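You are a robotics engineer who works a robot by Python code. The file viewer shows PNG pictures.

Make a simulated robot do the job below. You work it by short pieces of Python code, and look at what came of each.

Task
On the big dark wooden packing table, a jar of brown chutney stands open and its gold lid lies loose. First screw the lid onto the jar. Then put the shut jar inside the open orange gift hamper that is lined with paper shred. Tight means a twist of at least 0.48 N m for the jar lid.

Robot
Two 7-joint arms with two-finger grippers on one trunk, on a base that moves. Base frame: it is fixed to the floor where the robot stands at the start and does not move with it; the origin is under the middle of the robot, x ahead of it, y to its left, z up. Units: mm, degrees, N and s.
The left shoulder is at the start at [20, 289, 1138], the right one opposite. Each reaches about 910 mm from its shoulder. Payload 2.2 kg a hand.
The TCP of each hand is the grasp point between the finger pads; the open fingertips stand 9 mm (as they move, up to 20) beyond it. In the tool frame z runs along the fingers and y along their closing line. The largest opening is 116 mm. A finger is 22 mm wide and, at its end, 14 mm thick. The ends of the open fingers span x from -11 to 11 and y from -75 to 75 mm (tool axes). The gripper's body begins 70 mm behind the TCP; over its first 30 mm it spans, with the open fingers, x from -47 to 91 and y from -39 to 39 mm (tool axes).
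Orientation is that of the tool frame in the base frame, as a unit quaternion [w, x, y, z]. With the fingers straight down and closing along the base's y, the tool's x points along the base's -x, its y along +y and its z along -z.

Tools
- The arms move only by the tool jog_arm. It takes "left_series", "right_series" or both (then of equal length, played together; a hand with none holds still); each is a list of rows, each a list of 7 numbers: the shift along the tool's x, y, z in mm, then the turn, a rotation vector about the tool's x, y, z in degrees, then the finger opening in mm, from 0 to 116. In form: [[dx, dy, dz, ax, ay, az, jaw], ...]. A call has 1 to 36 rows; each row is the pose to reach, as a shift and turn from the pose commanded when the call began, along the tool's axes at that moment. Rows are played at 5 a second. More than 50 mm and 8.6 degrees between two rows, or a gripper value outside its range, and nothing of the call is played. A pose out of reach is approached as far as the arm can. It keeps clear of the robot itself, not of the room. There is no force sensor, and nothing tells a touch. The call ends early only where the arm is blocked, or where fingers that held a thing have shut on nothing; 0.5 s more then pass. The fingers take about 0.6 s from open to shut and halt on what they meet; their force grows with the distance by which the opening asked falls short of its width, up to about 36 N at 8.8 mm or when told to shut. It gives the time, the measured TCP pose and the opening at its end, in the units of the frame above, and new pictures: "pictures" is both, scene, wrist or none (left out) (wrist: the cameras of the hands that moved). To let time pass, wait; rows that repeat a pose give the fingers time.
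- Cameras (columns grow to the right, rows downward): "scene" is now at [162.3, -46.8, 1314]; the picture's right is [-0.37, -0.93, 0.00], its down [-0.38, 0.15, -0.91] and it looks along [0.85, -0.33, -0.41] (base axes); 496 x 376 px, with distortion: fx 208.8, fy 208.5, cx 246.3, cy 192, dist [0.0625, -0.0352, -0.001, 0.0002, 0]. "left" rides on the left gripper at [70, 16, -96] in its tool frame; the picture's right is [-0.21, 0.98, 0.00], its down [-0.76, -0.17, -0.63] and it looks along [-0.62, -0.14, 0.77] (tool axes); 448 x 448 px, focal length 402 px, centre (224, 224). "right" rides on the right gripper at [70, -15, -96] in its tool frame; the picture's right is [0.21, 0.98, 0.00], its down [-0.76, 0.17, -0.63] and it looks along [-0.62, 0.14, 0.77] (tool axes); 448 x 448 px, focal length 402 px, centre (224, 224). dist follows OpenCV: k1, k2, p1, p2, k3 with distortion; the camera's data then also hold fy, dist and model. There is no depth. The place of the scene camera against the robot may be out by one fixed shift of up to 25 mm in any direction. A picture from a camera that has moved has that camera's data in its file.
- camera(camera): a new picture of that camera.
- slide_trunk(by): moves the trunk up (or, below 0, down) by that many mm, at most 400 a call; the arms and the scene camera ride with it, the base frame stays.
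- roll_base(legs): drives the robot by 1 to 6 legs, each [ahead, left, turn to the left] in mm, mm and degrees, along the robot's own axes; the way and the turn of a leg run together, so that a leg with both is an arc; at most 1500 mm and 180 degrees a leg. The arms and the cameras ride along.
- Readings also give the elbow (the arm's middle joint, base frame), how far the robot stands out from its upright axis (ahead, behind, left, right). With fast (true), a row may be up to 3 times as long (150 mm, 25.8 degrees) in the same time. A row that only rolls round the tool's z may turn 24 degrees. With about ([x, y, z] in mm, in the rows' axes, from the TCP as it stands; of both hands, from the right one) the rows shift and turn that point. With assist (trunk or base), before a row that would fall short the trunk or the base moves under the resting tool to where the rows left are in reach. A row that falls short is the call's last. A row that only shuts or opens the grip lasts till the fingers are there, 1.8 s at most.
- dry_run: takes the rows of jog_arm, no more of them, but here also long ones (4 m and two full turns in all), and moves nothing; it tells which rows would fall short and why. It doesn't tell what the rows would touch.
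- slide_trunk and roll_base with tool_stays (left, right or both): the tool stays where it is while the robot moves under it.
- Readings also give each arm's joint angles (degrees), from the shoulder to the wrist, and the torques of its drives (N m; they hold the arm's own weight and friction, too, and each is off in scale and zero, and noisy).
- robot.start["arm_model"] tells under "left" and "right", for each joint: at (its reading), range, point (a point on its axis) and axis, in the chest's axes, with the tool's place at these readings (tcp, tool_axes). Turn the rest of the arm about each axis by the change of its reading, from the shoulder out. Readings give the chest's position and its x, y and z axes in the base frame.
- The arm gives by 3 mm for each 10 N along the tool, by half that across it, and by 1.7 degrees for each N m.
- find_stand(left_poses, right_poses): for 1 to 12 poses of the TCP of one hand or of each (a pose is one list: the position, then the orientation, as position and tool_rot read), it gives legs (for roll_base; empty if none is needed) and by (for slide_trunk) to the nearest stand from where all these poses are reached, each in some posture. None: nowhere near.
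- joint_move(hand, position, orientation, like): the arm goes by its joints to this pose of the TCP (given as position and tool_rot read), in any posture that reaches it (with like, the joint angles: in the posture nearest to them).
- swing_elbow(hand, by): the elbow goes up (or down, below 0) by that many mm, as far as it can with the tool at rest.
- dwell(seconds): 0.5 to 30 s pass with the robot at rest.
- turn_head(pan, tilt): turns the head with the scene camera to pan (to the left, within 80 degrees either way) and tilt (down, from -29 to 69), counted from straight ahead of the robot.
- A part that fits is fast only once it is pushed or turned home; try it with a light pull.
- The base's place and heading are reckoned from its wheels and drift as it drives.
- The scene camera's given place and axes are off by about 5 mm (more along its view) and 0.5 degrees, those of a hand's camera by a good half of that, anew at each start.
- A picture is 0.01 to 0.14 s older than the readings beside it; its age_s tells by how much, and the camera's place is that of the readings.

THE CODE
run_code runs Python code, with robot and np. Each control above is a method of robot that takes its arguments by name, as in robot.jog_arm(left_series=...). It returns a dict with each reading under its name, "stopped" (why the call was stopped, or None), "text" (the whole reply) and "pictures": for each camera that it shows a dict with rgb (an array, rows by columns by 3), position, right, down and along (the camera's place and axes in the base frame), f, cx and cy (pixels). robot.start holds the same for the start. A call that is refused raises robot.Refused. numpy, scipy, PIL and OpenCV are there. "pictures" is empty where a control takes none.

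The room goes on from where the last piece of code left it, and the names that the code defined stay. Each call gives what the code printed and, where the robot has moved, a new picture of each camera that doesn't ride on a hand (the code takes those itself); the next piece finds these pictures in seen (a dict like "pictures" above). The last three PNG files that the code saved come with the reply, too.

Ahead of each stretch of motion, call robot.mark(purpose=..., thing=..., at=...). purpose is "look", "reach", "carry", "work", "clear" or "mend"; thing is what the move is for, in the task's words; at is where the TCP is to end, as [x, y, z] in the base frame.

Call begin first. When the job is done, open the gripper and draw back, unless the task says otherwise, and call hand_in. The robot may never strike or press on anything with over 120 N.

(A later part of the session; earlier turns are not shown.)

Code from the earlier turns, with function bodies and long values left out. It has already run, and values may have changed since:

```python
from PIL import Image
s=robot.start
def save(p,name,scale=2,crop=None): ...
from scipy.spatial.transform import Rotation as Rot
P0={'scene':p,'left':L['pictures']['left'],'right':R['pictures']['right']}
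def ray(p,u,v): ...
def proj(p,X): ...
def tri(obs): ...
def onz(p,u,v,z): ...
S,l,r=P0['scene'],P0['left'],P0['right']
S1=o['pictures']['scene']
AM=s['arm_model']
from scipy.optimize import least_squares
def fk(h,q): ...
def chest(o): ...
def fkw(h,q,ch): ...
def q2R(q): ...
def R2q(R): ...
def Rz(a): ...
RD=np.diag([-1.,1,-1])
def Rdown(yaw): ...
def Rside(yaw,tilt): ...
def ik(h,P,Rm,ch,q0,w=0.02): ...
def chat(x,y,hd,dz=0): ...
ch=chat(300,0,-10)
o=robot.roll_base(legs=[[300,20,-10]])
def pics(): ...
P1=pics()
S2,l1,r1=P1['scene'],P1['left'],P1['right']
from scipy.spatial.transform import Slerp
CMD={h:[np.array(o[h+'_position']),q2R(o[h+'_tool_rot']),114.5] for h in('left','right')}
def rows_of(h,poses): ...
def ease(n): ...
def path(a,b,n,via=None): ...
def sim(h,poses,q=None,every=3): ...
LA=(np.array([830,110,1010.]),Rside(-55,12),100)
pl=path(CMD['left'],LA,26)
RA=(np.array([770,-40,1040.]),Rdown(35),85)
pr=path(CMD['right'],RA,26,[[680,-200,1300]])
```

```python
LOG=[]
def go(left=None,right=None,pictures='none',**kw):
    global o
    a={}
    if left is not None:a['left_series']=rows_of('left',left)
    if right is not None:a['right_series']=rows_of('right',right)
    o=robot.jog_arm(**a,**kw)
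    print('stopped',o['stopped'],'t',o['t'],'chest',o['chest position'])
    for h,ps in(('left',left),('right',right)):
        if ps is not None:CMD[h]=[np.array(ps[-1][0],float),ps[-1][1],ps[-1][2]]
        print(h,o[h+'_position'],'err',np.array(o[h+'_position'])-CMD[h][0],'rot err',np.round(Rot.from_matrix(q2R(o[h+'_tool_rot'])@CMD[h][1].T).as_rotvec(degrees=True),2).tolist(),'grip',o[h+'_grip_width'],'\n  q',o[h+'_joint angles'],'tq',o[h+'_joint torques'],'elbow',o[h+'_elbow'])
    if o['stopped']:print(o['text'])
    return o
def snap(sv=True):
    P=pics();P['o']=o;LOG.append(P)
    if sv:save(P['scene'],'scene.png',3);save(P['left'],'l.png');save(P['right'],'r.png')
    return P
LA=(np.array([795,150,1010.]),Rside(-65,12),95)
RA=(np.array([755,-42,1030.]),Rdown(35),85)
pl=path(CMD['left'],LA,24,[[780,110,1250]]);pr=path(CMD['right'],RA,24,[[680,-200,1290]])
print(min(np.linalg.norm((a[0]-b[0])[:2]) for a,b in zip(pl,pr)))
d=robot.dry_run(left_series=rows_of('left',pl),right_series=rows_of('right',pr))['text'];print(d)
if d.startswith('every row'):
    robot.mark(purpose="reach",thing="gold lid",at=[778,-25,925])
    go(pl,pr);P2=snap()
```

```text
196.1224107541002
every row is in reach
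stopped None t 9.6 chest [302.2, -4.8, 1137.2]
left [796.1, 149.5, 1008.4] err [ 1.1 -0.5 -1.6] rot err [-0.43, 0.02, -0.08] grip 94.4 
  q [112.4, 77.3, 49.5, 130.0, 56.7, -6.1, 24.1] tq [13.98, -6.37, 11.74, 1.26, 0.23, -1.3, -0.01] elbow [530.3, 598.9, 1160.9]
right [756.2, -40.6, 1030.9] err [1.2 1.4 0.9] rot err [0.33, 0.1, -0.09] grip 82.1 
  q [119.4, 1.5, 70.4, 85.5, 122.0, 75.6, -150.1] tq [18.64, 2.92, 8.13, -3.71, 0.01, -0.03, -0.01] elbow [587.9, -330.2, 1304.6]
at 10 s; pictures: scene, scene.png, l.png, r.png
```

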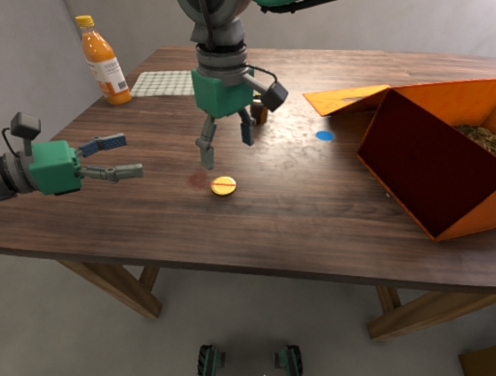

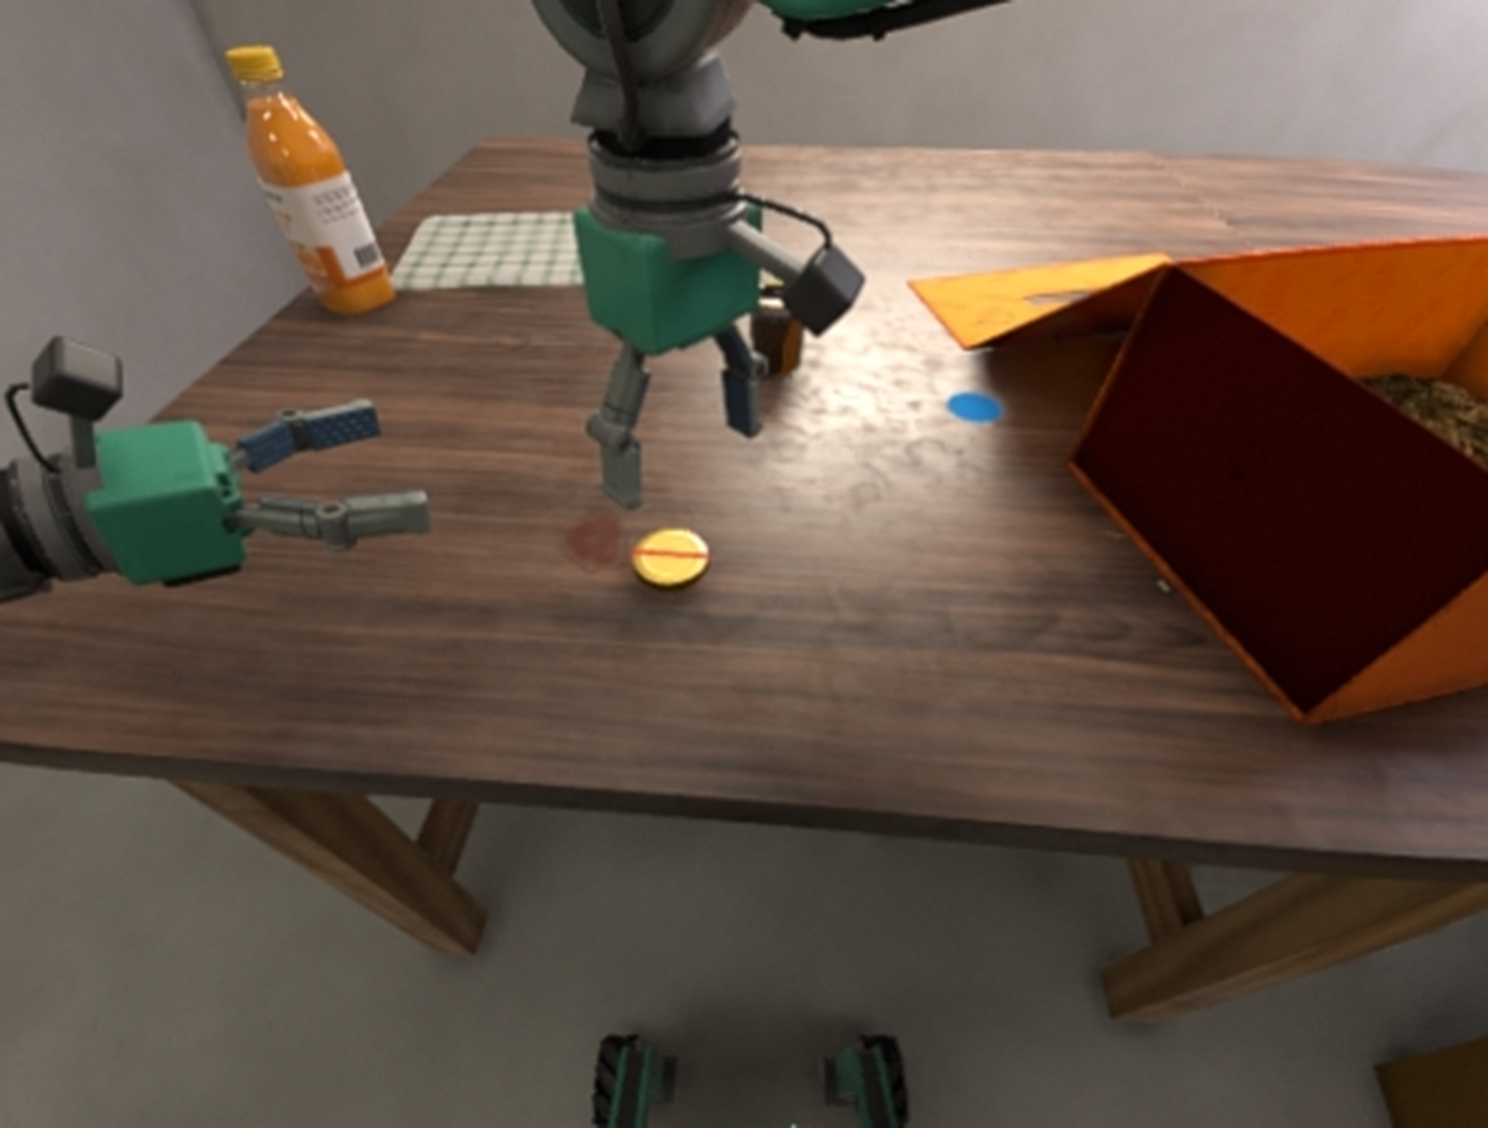

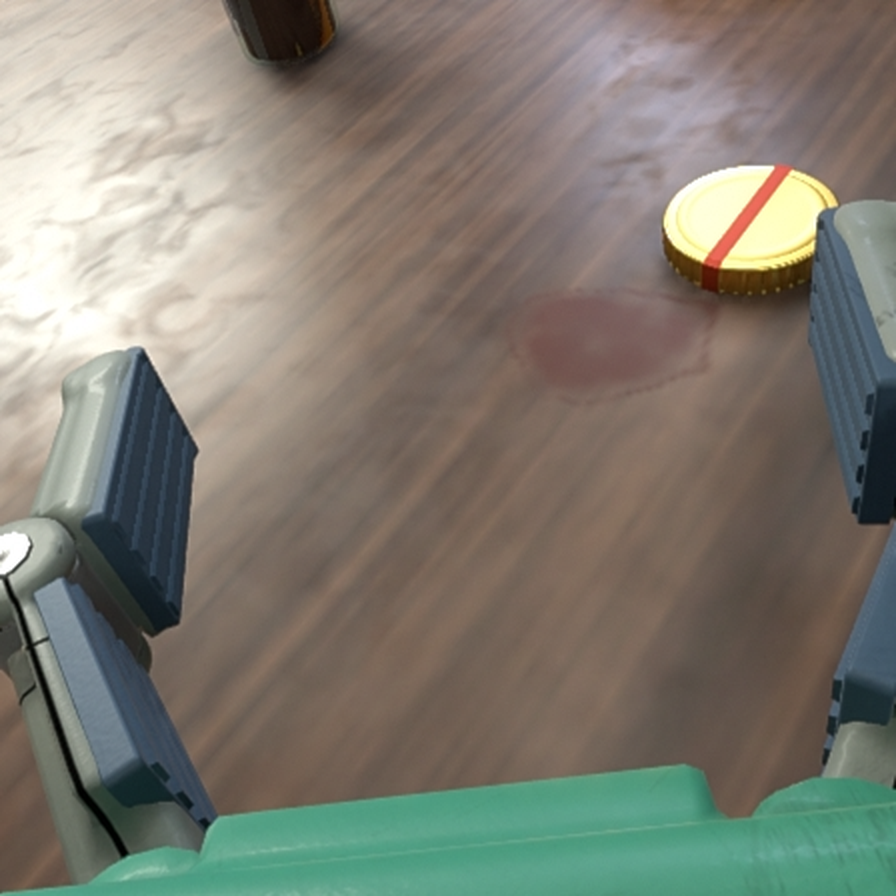

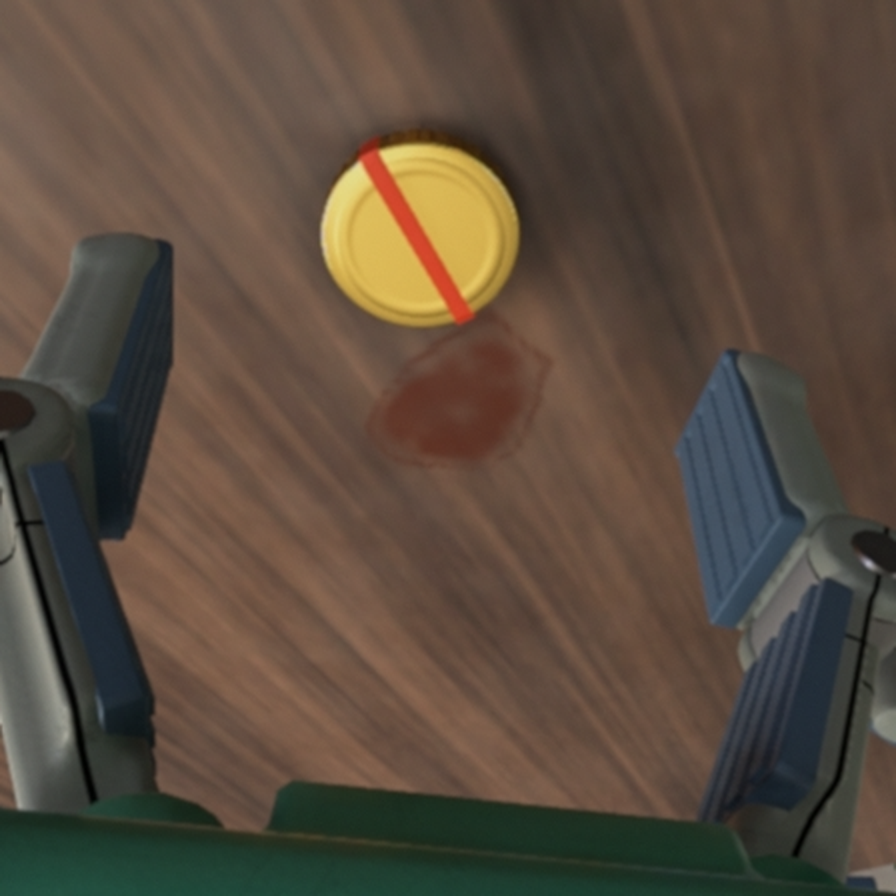

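```python
l2,r2,S3=P2['left'],P2['right'],P2['scene']
save(l2,'a.png',8,(320,70,430,160));save(r2,'b.png',8,(150,55,270,175))
def toolcam(P,h):
    p=dict(P[h]);Rm=q2R(P['o'][h+'_tool_rot']);T=np.array(P['o'][h+'_position'])
    p['position']=Rm.T@(p['position']-T)
    for k in('right','down','along'):p[k]=Rm.T@p[k]
    return p
def onplane(p,u,v,ax,val):
    o_,d=ray(p,u,v);return o_+d*(val-o_[ax])/d[ax]
tl,tr=toolcam(P2,'left'),toolcam(P2,'right')
for t in(tl,tr):print([np.round(t[k],4).tolist() for k in('position','right','down','along')])
print('right +y pad',[onplane(tr,u/2,v/2,1,41.05) for u,v in[(727,353),(677,452),(786,517),(710,623)]])
print('right -y pad',[onplane(tr,u/2,v/2,1,-41.05) for u,v in[(171,243),(173,362),(110,410),(124,537)]])
print('left -y pad',[onplane(tl,u/2,v/2,1,-47.2) for u,v in[(141,349),(198,451),(101,521),(179,622)]])
print('left +y pad',[onplane(tl,u/2,v/2,1,47.2) for u,v in[(820,213),(809,335),(878,390),(860,521)]])
print('stripe',tri([(l2,785/2,167/2),(r2,369/2,153/2)]),tri([(l2,712/2,262/2),(r2,464/2,319/2)]))
print('centre',tri([(l2,750/2,214/2),(r2,420/2,237/2)]))
```

```text
[[70.2599, 18.4881, -94.9013], [-0.2161, 0.9764, 0.0009], [-0.7547, -0.1664, -0.6345], [-0.6194, -0.1377, 0.773]]
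[[69.9636, -15.3724, -96.5156], [0.2139, 0.9769, -0.0042], [-0.7578, 0.1632, -0.6318], [-0.6164, 0.1384, 0.7751]]
right +y pad [array([14.1, 41. ,  8. ]), array([-5.7, 41. ,  7.7]), array([ 10.6,  41. , -24.4]), array([-11.7,  41. , -23.5])]
right -y pad [array([ 16.7, -41. ,   4. ]), array([ -3.4, -41. ,   5.3]), array([  8.4, -41. , -22.4]), array([-15.3, -41. , -19.9])]
left -y pad [array([ 10.7, -47.2,  19.2]), array([-12.3, -47.2,  19.7]), array([  2.2, -47.2, -13.1]), array([-23.1, -47.2, -11.4])]
left +y pad [array([ 30.7,  47.2, -18.9]), array([ 16.1,  47.2, -18.4]), array([ 20.9,  47.2, -35.5]), array([  4.2,  47.2, -35.7])]
stripe (array([768.8, -52.6, 917.4]), [2.1, 2.1]) (array([783.3,   0.5, 917.6]), [2.3, 2.3])
centre (array([775.7, -26.6, 916.4]), [1.9, 1.9])
at 10 s; pictures: a.png, b.png
```

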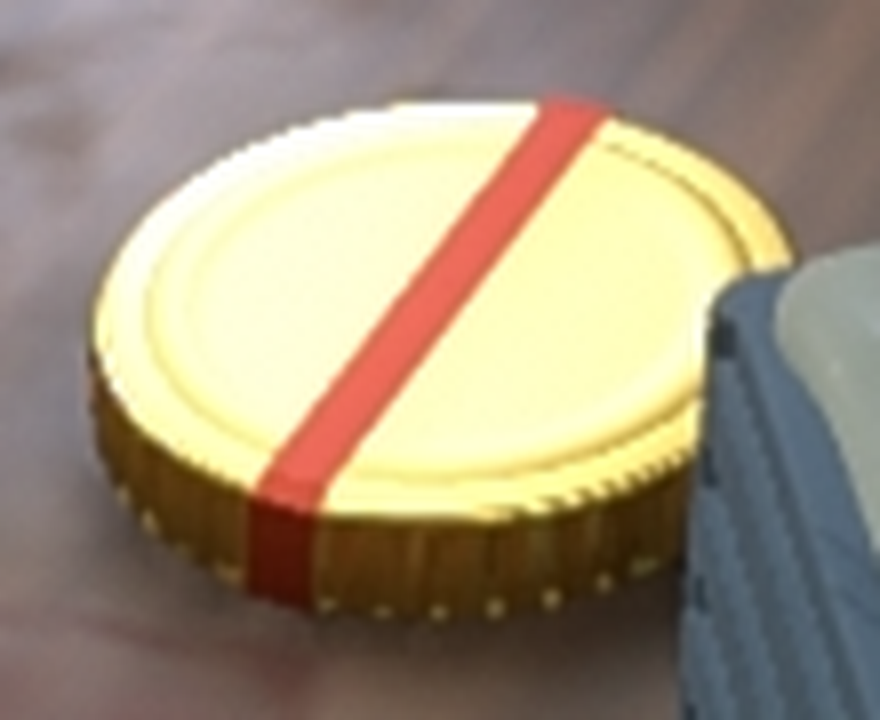

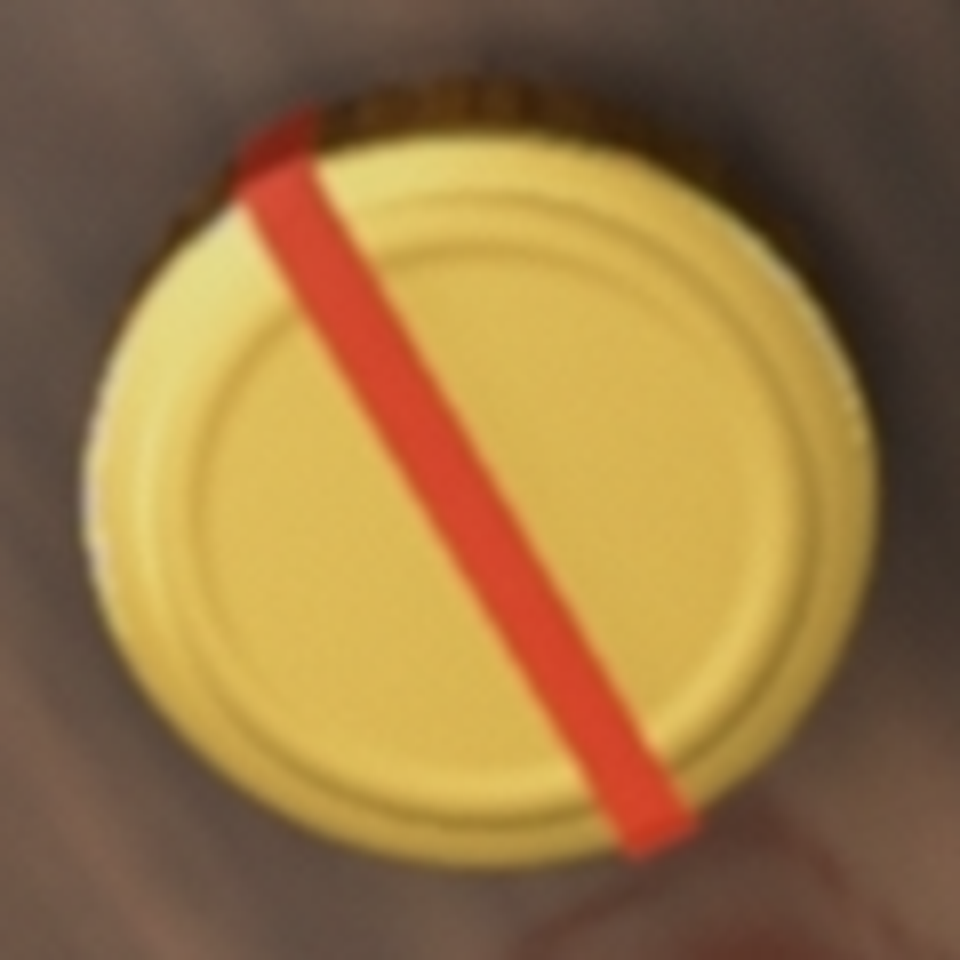

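```python
c=robot.camera(camera='left');print({k:v for k,v in c.items() if k!='pictures'});print(c['pictures']['left']['position'],l2['position'])
c=robot.camera(camera='right');print(c['pictures']['right']['position'],r2['position'])
P0['o']=s
for h in('left','right'):
    t=toolcam(P0,h);print([np.round(t[k],4).tolist() for k in('position','right','down','along')])
def bright(p,g=0.6):
    q=dict(p);q['rgb']=(255*(np.asarray(p['rgb'])/255.)**g);return q
def montage(items,name,sc=6):
    ims=[Image.fromarray(np.asarray(p['rgb']).astype(np.uint8)).crop(c).resize(((c[2]-c[0])*sc,(c[3]-c[1])*sc),Image.BICUBIC) for p,c in items]
    W=sum(i.width for i in ims);H=max(i.height for i in ims);m=Image.new('RGB',(W,H));x=0
    for i in ims:m.paste(i,(x,0));x+=i.width
    m.save(name)
montage([(bright(r2),(0,110,100,280)),(bright(r2),(330,160,430,330))],'a.png')
montage([(bright(l2),(10,160,110,330)),(bright(l2),(348,95,448,265))],'b.png')
montage([(bright(S3,.8),(0,100,150,210))],'c.png',8)
```

```text
{'stopped': None, 'text': 'taken', 'taken': ''}
[ 746.4  213.3 1096.4] [ 746.4  213.3 1096.4]
[ 707.8  -93.8 1127.2] [ 707.8  -93.8 1127.2]
[[71.9918, 15.3918, -95.8256], [-0.216, 0.9764, 0.0016], [-0.7551, -0.166, -0.6343], [-0.619, -0.1381, 0.7731]]
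[[71.6, -15.6, -96.4], [0.213, 0.9771, 0.001], [-0.7557, 0.1653, -0.6337], [-0.6194, 0.1342, 0.7735]]
at 10 s; pictures: a.png, b.png, c.png
```

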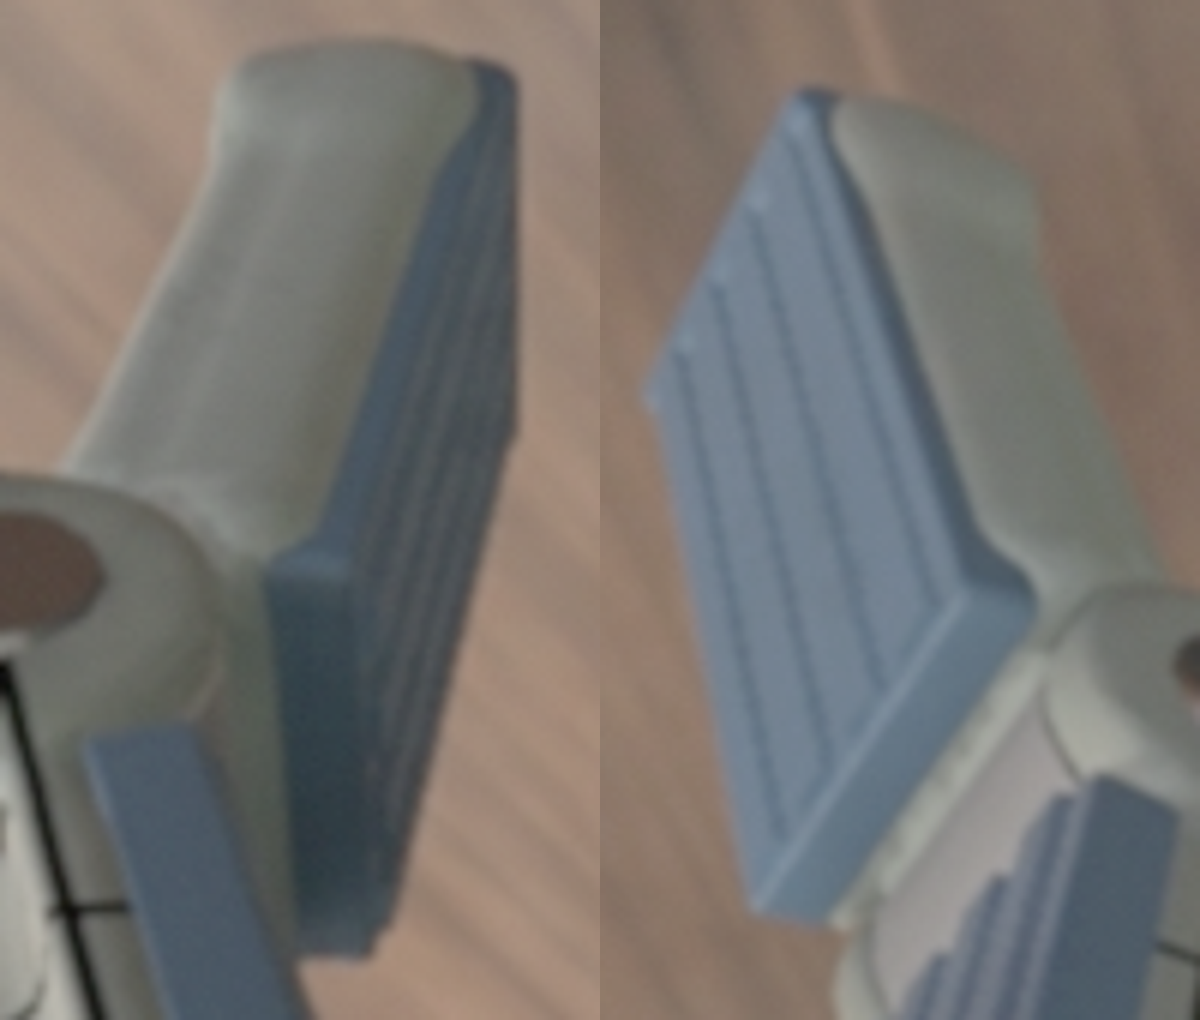

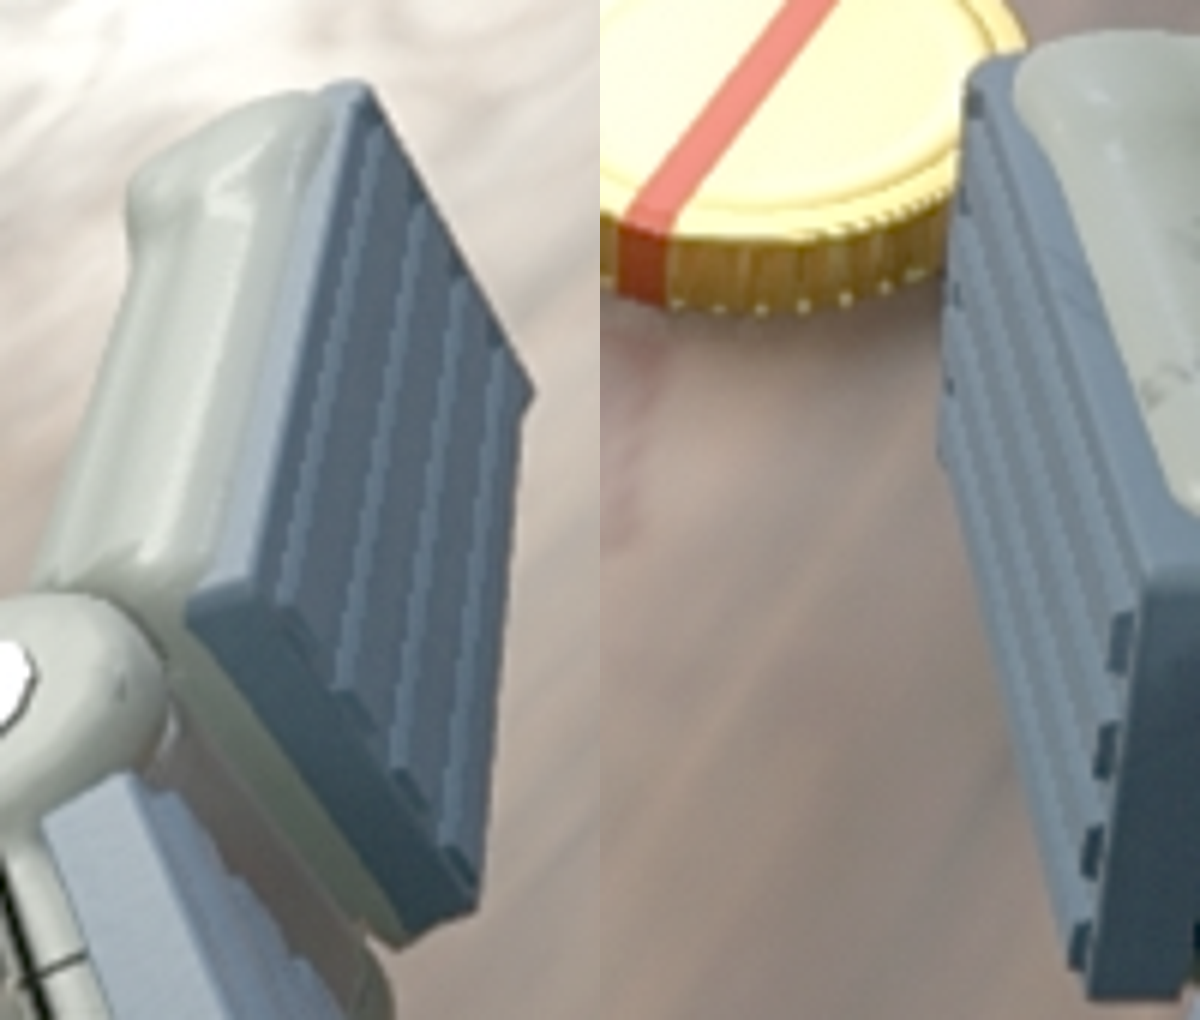

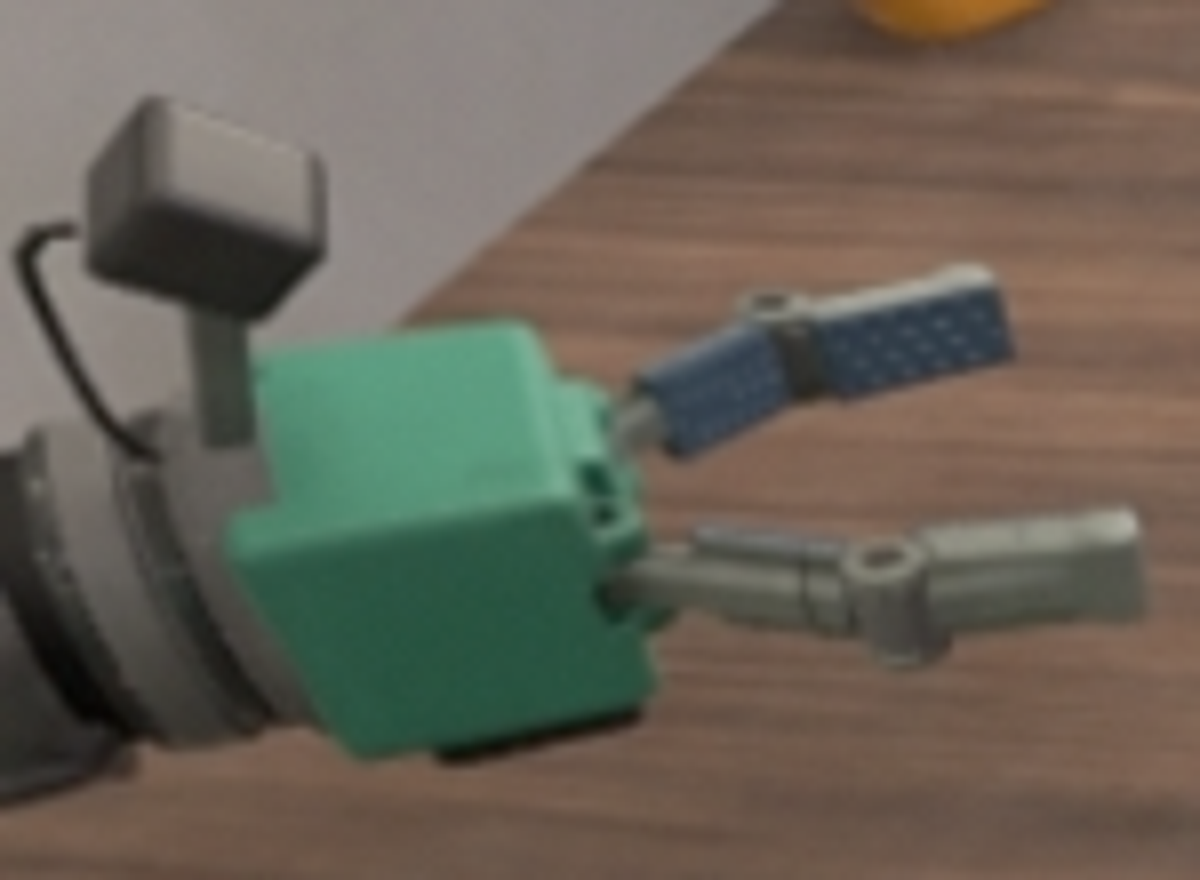

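```python
montage([(bright(r1),(0,110,100,290)),(bright(r1),(348,180,448,360))],'a.png')
montage([(bright(l1),(0,170,100,350)),(bright(l),(0,170,100,350))],'b.png')
```

```text
at 10 s; pictures: a.png, b.png
```

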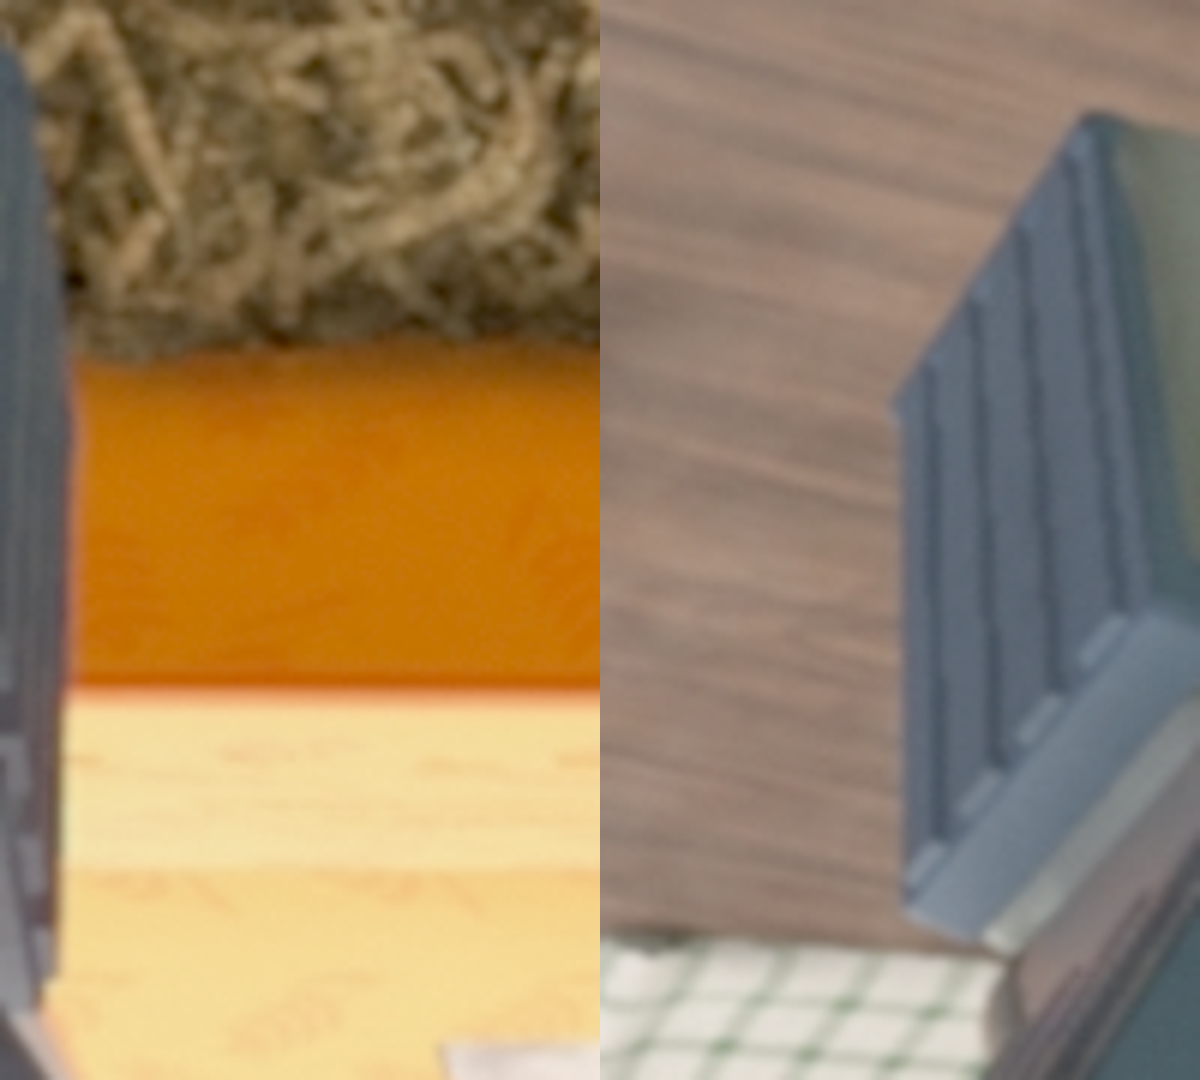

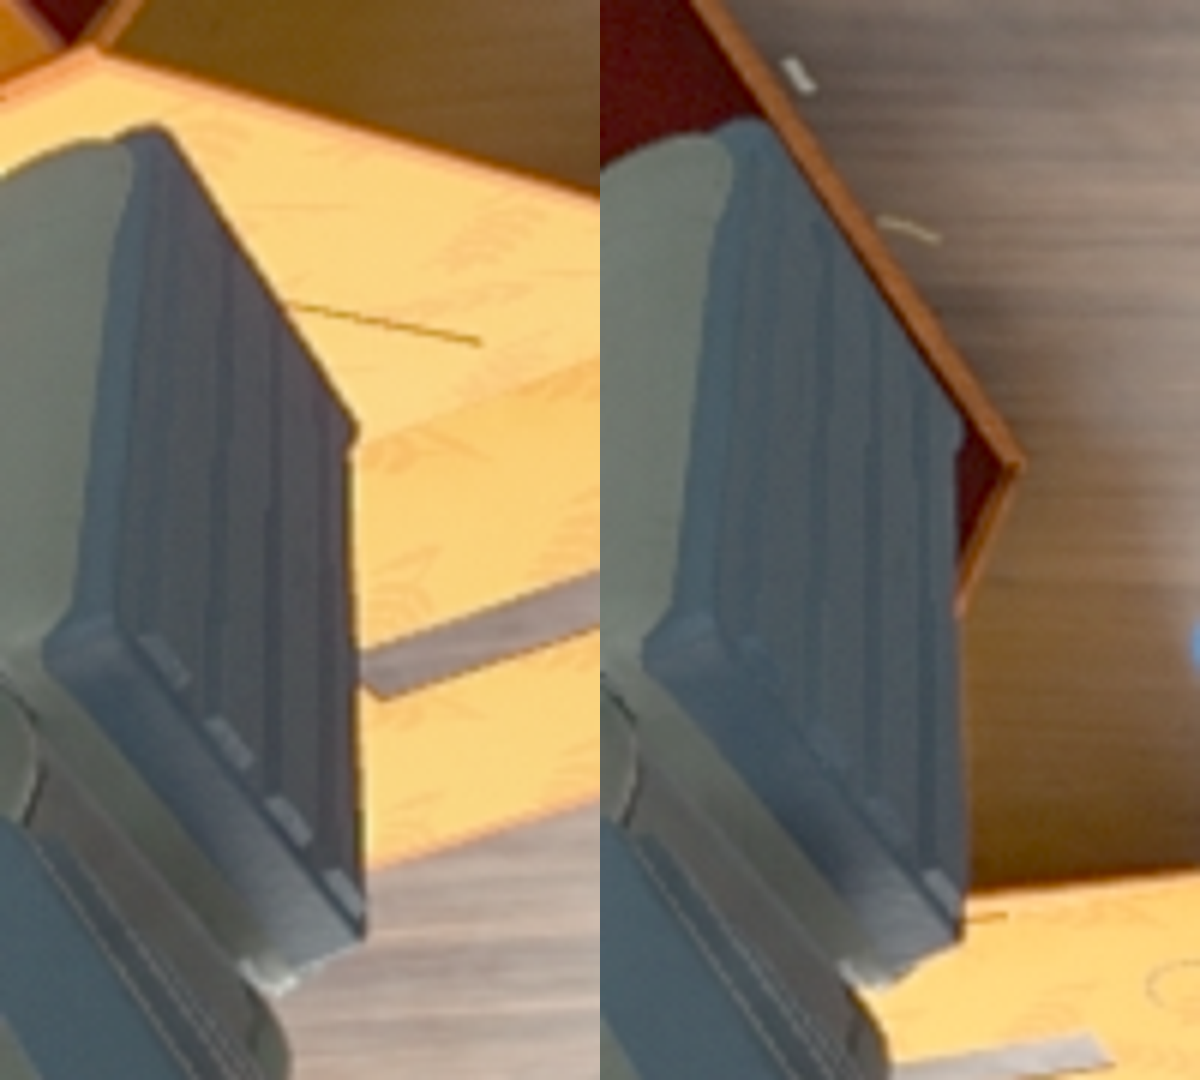

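```python
def Z(x0,y0,pts,off=0,sc=6):return [None if q is None else (x0+(q[0]-off)/sc,y0+q[1]/sc) for q in pts]
PADS=[('right',0,82.1,-1,Z(0,110,[(515,68),(519,435),(350,570),(375,955)])),
('right',0,82.1,1,Z(330,160,[(797,92),(645,402),(975,590),(757,908)],600)),
('left',1,94.4,-1,Z(10,160,[(367,85),(537,395),(250,595),(478,908)])),
('left',1,94.4,1,Z(348,95,[(970,65),(938,455),(1147,590),(1090,998)],600)),
('right',2,114.3,1,Z(348,180,[(1085,115),(893,405),(1148,612),(905,912)],600)),
('right',2,114.3,-1,Z(0,110,[(20,58),(76,440),None,None])),
('left',2,114.5,-1,Z(0,170,[(163,128),(360,428),(115,625),(365,937)]))]
NOM={}
for h in('left','right'):
    ts=[toolcam(P0,h),toolcam(P2,h)]
    Rm=Rot.from_matrix([np.stack([t['right'],t['down'],t['along']],1) for t in ts]).mean().as_matrix()
    NOM[h]=(np.array([70,16 if h=='left' else -15,-96.]),Rm)
def mk(pos,Rm):return dict(position=pos,right=Rm[:,0],down=Rm[:,1],along=Rm[:,2],f=402.4,cx=224,cy=224)
def camt(h,x):
    d=x[:6] if h=='left' else x[6:12]
    return mk(NOM[h][0]+d[:3],Rot.from_rotvec(d[3:],degrees=True).as_matrix()@NOM[h][1])
def padres(x):
    wt,wn,Ln,yt,yn=x[12:17];zs=x[17:20];res=[]
    for h,i,g,sg,pts in PADS:
        X=[[wt,sg*(g/2+yt),zs[i]],[-wt,sg*(g/2+yt),zs[i]],[wn,sg*(g/2+yn),zs[i]-Ln],[-wn,sg*(g/2+yn),zs[i]-Ln]]
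        uv=proj(camt(h,x),np.array(X))
        for a,b in zip(uv,pts):
            if b is not None:res+=list(a-b)
    return np.array(res)
def f(x):return np.r_[padres(x)/0.8,x[:3]/3,x[3:6]/.35,x[6:9]/3,x[9:12]/.35,(x[19]-8.7)/.7,(x[12]-10.8)/.4]
x0=np.r_[np.zeros(12),11,10,36,1,1,16,14,9]
sol=least_squares(f,x0);XC=sol.x
print(np.round(XC,2).tolist());print(padres(XC))
```

```text
[0.77, -7.73, 3.97, -1.05, -2.34, -0.38, 0.91, 0.72, 4.1, 0.14, -1.43, 0.08, 10.81, 10.49, 35.93, 3.81, -3.13, 13.39, 11.34, 8.26]
[ -9.9   0.2  -9.    0.5   3.3  -0.6   2.9  -0.5   6.9   3.1   4.7   2.
 -10.1  -0.7  -8.9  -1.6  -3.5   3.   -2.6   2.2   3.7   0.1   2.7  -0.3
   1.1   2.4  -0.    1.    0.8  -1.5  -1.6  -3.   -6.2  -2.   -7.4  -1.
  11.4   1.3   8.    1.1   5.6  -1.3   5.5  -0.1   7.1  -2.2   7.1  -2.1
  -7.1   1.5  -5.9  -0.3]
at 10 s; pictures: none, as the robot has not moved
```

```python
def padres(x):
    wt,wn,Ln=x[12:15];res=[]
    for h,i,g,sg,pts in PADS:
        z,yt,yn=x[15+3*i:18+3*i]
        X=[[wt,sg*(g/2+yt),z],[-wt,sg*(g/2+yt),z],[wn,sg*(g/2+yn),z-Ln],[-wn,sg*(g/2+yn),z-Ln]]
        uv=proj(camt(h,x),np.array(X))
        for a,b in zip(uv,pts):
            if b is not None:res+=list(a-b)
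    return np.array(res)
def f(x):return np.r_[padres(x)/0.8,x[:3]/3,x[3:6]/.35,x[6:9]/3,x[9:12]/.35,(x[21]-8.7)/.7,(x[12]-10.8)/.4]
x0=np.r_[np.zeros(12),11,10,36,16,1,1,14,1,1,9,1,1]
sol=least_squares(f,x0);XC=sol.x
print(np.round(XC,2).tolist());print(padres(XC));print(np.sqrt(np.diag(np.linalg.inv(sol.jac.T@sol.jac))))
```

```text
[-2.02, -4.55, 0.61, 0.16, -0.31, 0.31, 0.97, -1.33, -0.7, -0.3, -0.05, 0.03, 10.94, 10.44, 38.76, 14.91, 3.29, -0.37, 12.65, 4.32, -2.78, 8.7, 8.11, -5.85]
[ 0.5  2.  -0.2  1.1  0.2 -0.3 -0.6 -0.5  0.8  0.9  0.2 -0.5 -1.1  0.1
  0.8 -1.3  0.   0.6  0.2  0.5  0.2 -0.6 -0.6  0.4 -0.3  0.6  0.5  0.5
 -0.2 -1.  -0.3  0.   0.1 -1.  -0.3 -0.6  0.3  0.7 -0.3  1.   0.1 -1.2
 -0.4 -0.3 -0.2 -1.5  0.  -1.1  0.2  0.7  0.3  1. ]
[1.2 0.5 1.7 0.2 0.2 0.1 1.2 0.5 1.7 0.1 0.2 0.1 0.2 0.2 0.6 0.7 0.7 0.7
 0.7 0.8 0.7 0.7 1.  0.8]
at 10 s; pictures: none, as the robot has not moved
```

```python
def cor(p,h,x=None):
    x=XC if x is None else x
    Rc=Rot.from_matrix(np.stack([p['right'],p['down'],p['along']],1)).as_matrix()
    Rt=Rc@NOM[h][1].T;T=p['position']-Rt@NOM[h][0]
    c=camt(h,x);q=mk(T+Rt@c['position'],Rt@np.stack([c['right'],c['down'],c['along']],1));q['rgb']=p['rgb'];q['T']=T;q['Rt']=Rt
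    return q
lc,rc=cor(l2,'left'),cor(r2,'right')
print(lc['T'],rc['T'])
A=Z(320,70,[(577,106),(290,492),(280,603)],sc=8);B=Z(150,55,[(277,182),(667,840),(278,125)],sc=8)
a=tri([(lc,*A[0]),(rc,*B[0])]);b=tri([(lc,*A[1]),(rc,*B[1])]);print(a,b,np.linalg.norm(a[0]-b[0]),(a[0]+b[0])/2)
def fitcirc(p,pts,z):
    X=np.array([onz(p,u,v,z)[:2] for u,v in pts])
    r_=least_squares(lambda c:np.linalg.norm(X-c[:2],axis=1)-c[2],[*X.mean(0),28]);return r_.x,np.round(np.abs(r_.fun).max(),2)
rt=Z(150,55,[(84,500),(130,320),(230,205),(480,130),(700,205),(820,330),(880,500),(820,700),(480,870),(220,760),(120,640)],sc=8)
lt=Z(320,70,[(90,345),(150,215),(300,125),(480,102),(700,160),(780,240),(400,520),(600,495),(180,458)],sc=8)
lb=Z(320,70,[(100,460),(150,535),(230,585),(330,613),(440,620),(552,610),(645,575)],sc=8)
for z in(912,914,916,918):print(z,fitcirc(rc,rt,z),fitcirc(lc,lt,z))
for z in(900,902,904,906):print(z,fitcirc(lc,lb,z),onz(lc,*lb[4],z),onz(rc,150+480/8,55+72/8,z))
print(onz(lc,320+440/8,70+520/8,914),onz(rc,150+480/8,55+130/8,914))
l1c,r1c=cor(l1,'left'),cor(r1,'right')
print('blue',tri([(l1c,247.5/2,318.5/2),(r1c,441.5/2,414.5/2)]))
print('jar',tri([(l1c,511.5/2,415.5/2),(r1c,646.5/2,584.5/2)]))
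print('jar base near',onz(lc,290/2,65/2,903))
```

```text
[ 794.3  147.4 1008.4] [ 756.2  -40.8 1031.3]
(array([772.6, -51.5, 911.6]), [0.2, 0.2]) (array([786.6,   3.4, 912.7]), [0.5, 0.5]) 56.667627442835474 [779.6 -24.1 912.2]
912 (array([779.9, -24.5,  28.1]), np.float64(0.74)) (array([779.6, -22.8,  27.9]), np.float64(0.46))
914 (array([779.3, -25.1,  27.9]), np.float64(0.74)) (array([779.2, -20.2,  27.6]), np.float64(0.45))
916 (array([778.6, -25.8,  27.6]), np.float64(0.73)) (array([778.9, -17.5,  27.3]), np.float64(0.45))
918 (array([777.9, -26.4,  27.4]), np.float64(0.72)) (array([778.6, -14.9,  27. ]), np.float64(0.44))
900 (array([779.2, -25.2,  28.8]), np.float64(0.29)) [773.7   2.9 900. ] [760.7 -44.8 900. ]
902 (array([778.9, -22.7,  28.5]), np.float64(0.29)) [773.5   5.1 902. ] [760.2 -45.3 902. ]
904 (array([778.6, -20.2,  28.2]), np.float64(0.29)) [773.2   7.3 904. ] [759.7 -45.7 904. ]
906 (array([778.3, -17.7,  27.9]), np.float64(0.28)) [773.    9.5 906. ] [759.3 -46.2 906. ]
[774.    6.9 914. ] [760.  -45.3 914. ]
blue (array([ 935.8, -343.4,  905.2]), [1.8, 1.8])
jar (array([1050.9, -169.6,  978.3]), [1.3, 1.3])
jar base near [1038.1 -139.5  903. ]
at 10 s; pictures: none, as the robot has not moved
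```

```python
robot.mark(purpose="reach",thing="gold lid",at=[779.7,-24,921])
def sync(h):
    CMD[h][0]=np.array(o[h+'_position'],float)
pr=path(CMD['right'],(np.array([779,-25,921.]),Rdown(35),76),9,[[779,-25,985]])
go(right=pr);P3=snap()
lc,rc=cor(P3['left'],'left'),cor(P3['right'],'right');print(lc['T'],rc['T'])
```

```text
stopped None t 11.8 chest [302.5, -4.5, 1137.5]
left [796.2, 149.8, 1008.5] err [ 1.2 -0.2 -1.5] rot err [-0.31, 0.03, 0.03] grip 94.4 
  q [112.2, 77.3, 49.7, 130.0, 56.8, -6.1, 23.9] tq [14.02, -6.54, 11.55, 1.17, 0.22, -1.39, 0.03] elbow [530.3, 598.9, 1160.9]
right [779.5, -22.4, 922.1] err [0.5 2.6 1.1] rot err [-0.07, 0.22, -0.2] grip 74.6 
  q [109.6, -4.3, 64.0, 80.3, 115.7, 68.1, -149.9] tq [19.85, 2.82, 8.18, -2.76, -0.04, -0.12, 0.03] elbow [614.6, -300.0, 1243.2]
[ 794.4  147.6 1008.6] [779.7 -24.1 921.6]
at 12 s; pictures: scene, scene.png, l.png, r.png
```

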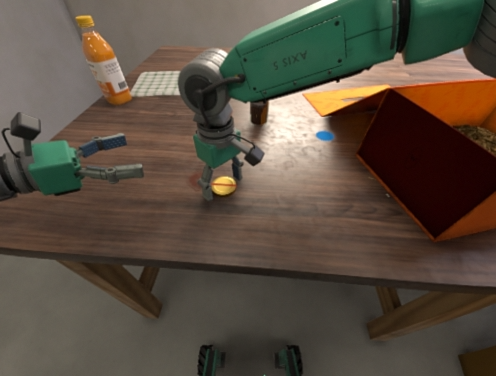

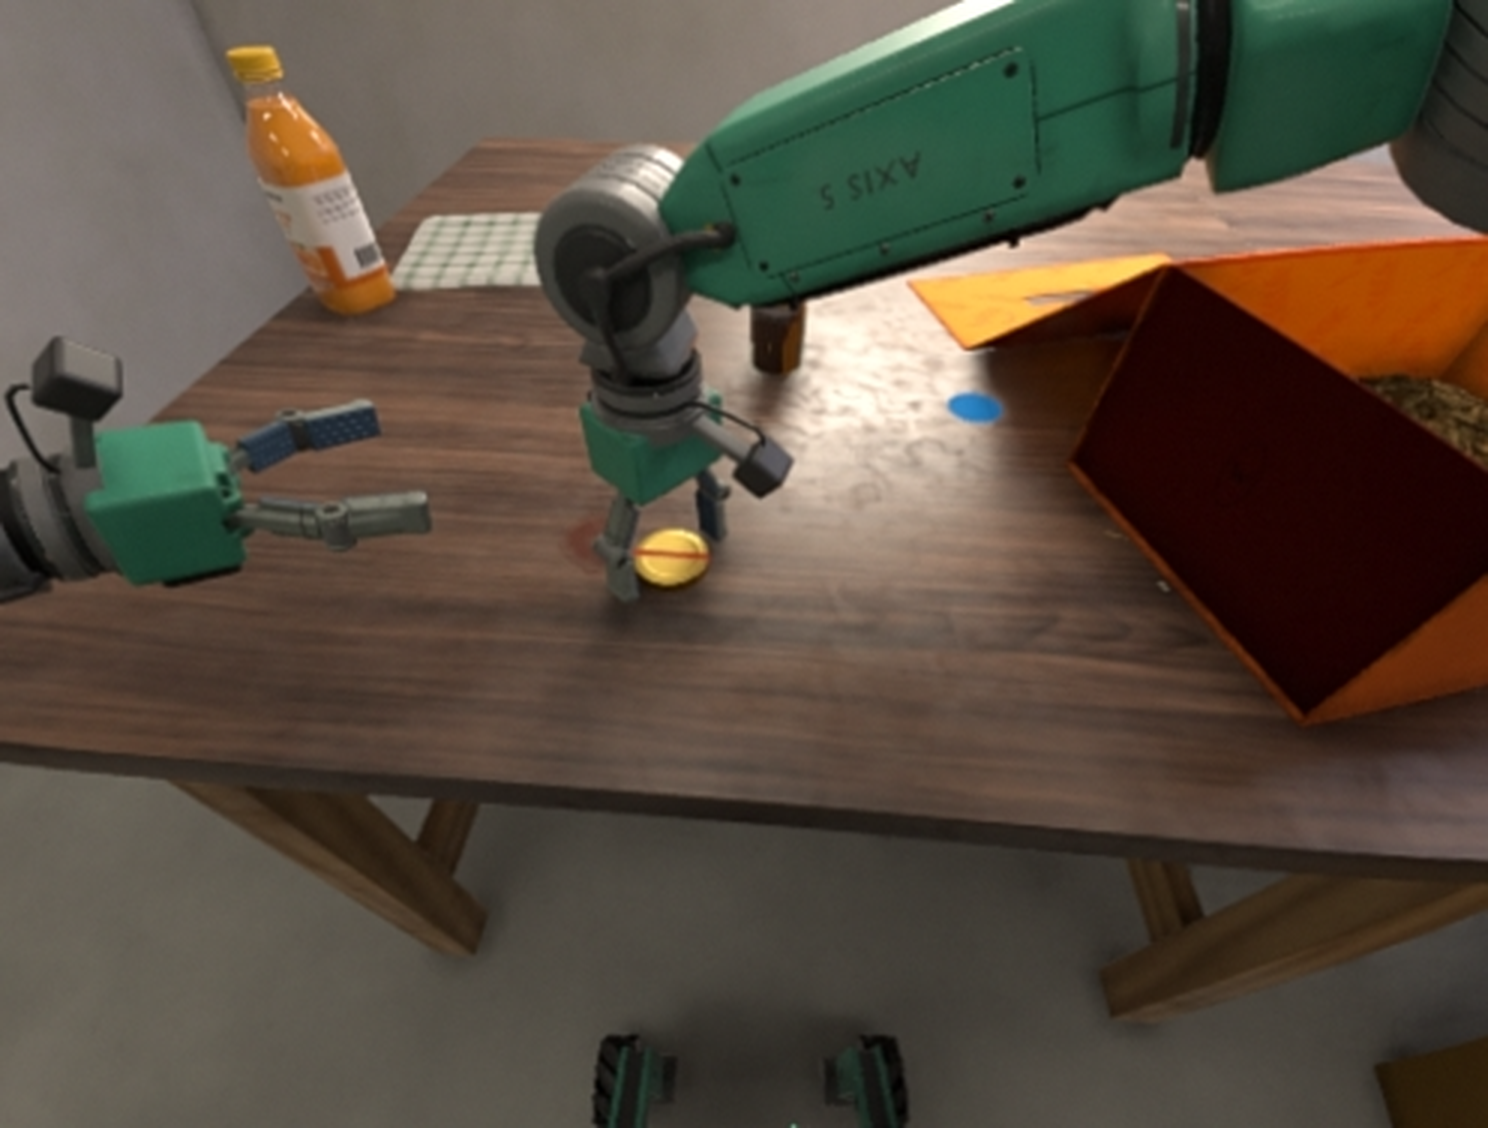

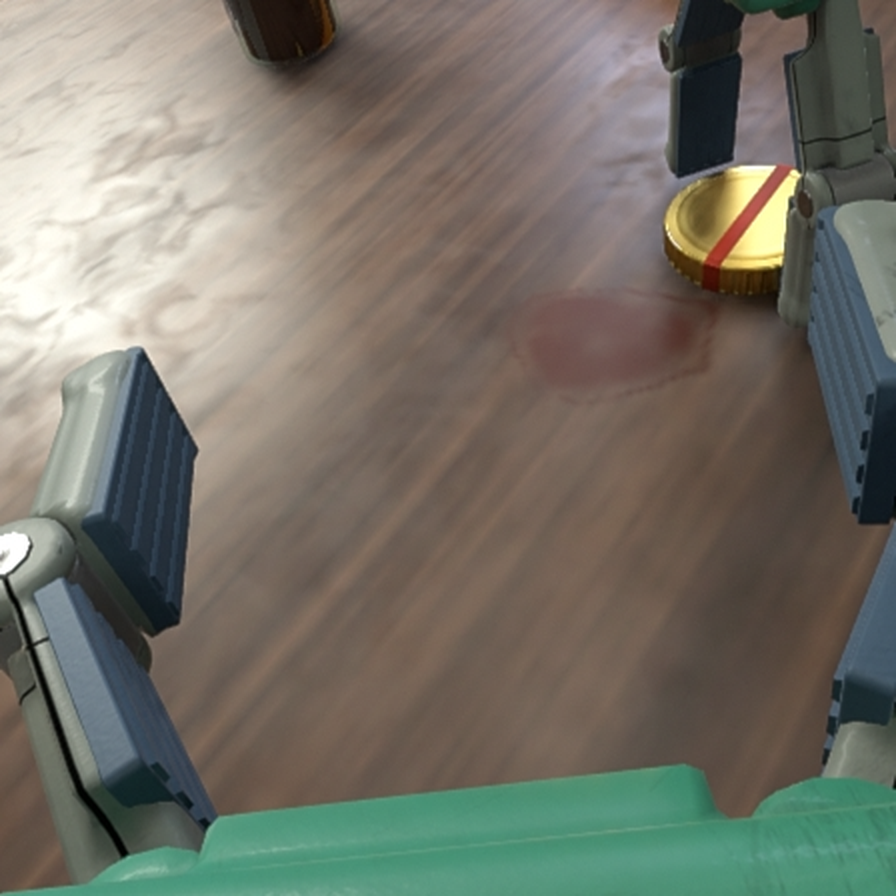

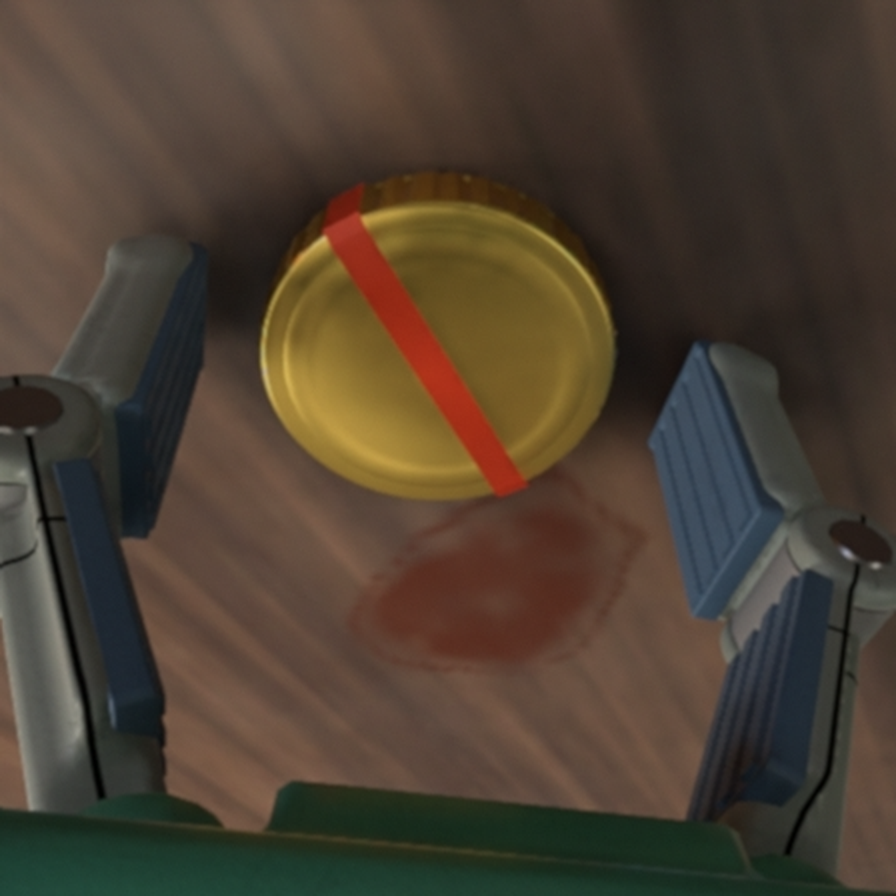

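```python
def H(pts):return [(u/2,v/2) for u,v in pts]
rt3=H([(261,355),(280,280),(325,235),(440,202),(530,228),(590,282),(616,350),(595,425),(550,470),(440,499),(340,476),(285,425)])
r2c=cor(r2,'right')
for z in(910,911,912,913):print(z,fitcirc(rc,rt3,z),fitcirc(r2c,rt,z),fitcirc(lc,lt,z))
print(tri([(rc,343/2,225/2),(r2c,*B[0]),(lc,*A[0])]),tri([(rc,513/2,490/2),(r2c,*B[1]),(lc,*A[1])]))
print('finger tip',tri([(rc,205/2,362/2),(lc,679/2,178/2)]),tri([(rc,207/2,247/2),(lc,734/2,160/2)]))
print('stain',tri([(rc,647/2,537/2),(r2c,551/2,361/2)]),tri([(rc,647/2,537/2),(lc,709/2,362/2)]))
```

```text
910 (array([781.1, -25.1,  28.3]), np.float64(0.54)) (array([780.6, -23.8,  28.4]), np.float64(0.75)) (array([780.1, -25.3,  28.2]), np.float64(0.45))
911 (array([780.6, -25.6,  28.1]), np.float64(0.53)) (array([780.3, -24.1,  28.3]), np.float64(0.75)) (array([780. , -24. ,  28.1]), np.float64(0.45))
912 (array([780.1, -26. ,  27.8]), np.float64(0.53)) (array([779.9, -24.5,  28.1]), np.float64(0.74)) (array([779.8, -22.7,  27.9]), np.float64(0.45))
913 (array([779.7, -26.5,  27.6]), np.float64(0.52)) (array([779.6, -24.8,  28. ]), np.float64(0.74)) (array([779.6, -21.4,  27.8]), np.float64(0.44))
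(array([773. , -52.1, 911.2]), [0.8, 0.7, 0.3]) (array([787.2,   2.6, 911.9]), [1.2, 1.1, 0.7])
finger tip (array([809.5, -50.9, 905.6]), [0.4, 0.4]) (array([792.1, -63.1, 905.9]), [0.7, 0.7])
stain (array([782.7,  41.8, 897.8]), [0.3, 0.3]) (array([780.7,  37.1, 902.4]), [0.4, 0.4])
at 12 s; pictures: none, as the robot has not moved
```

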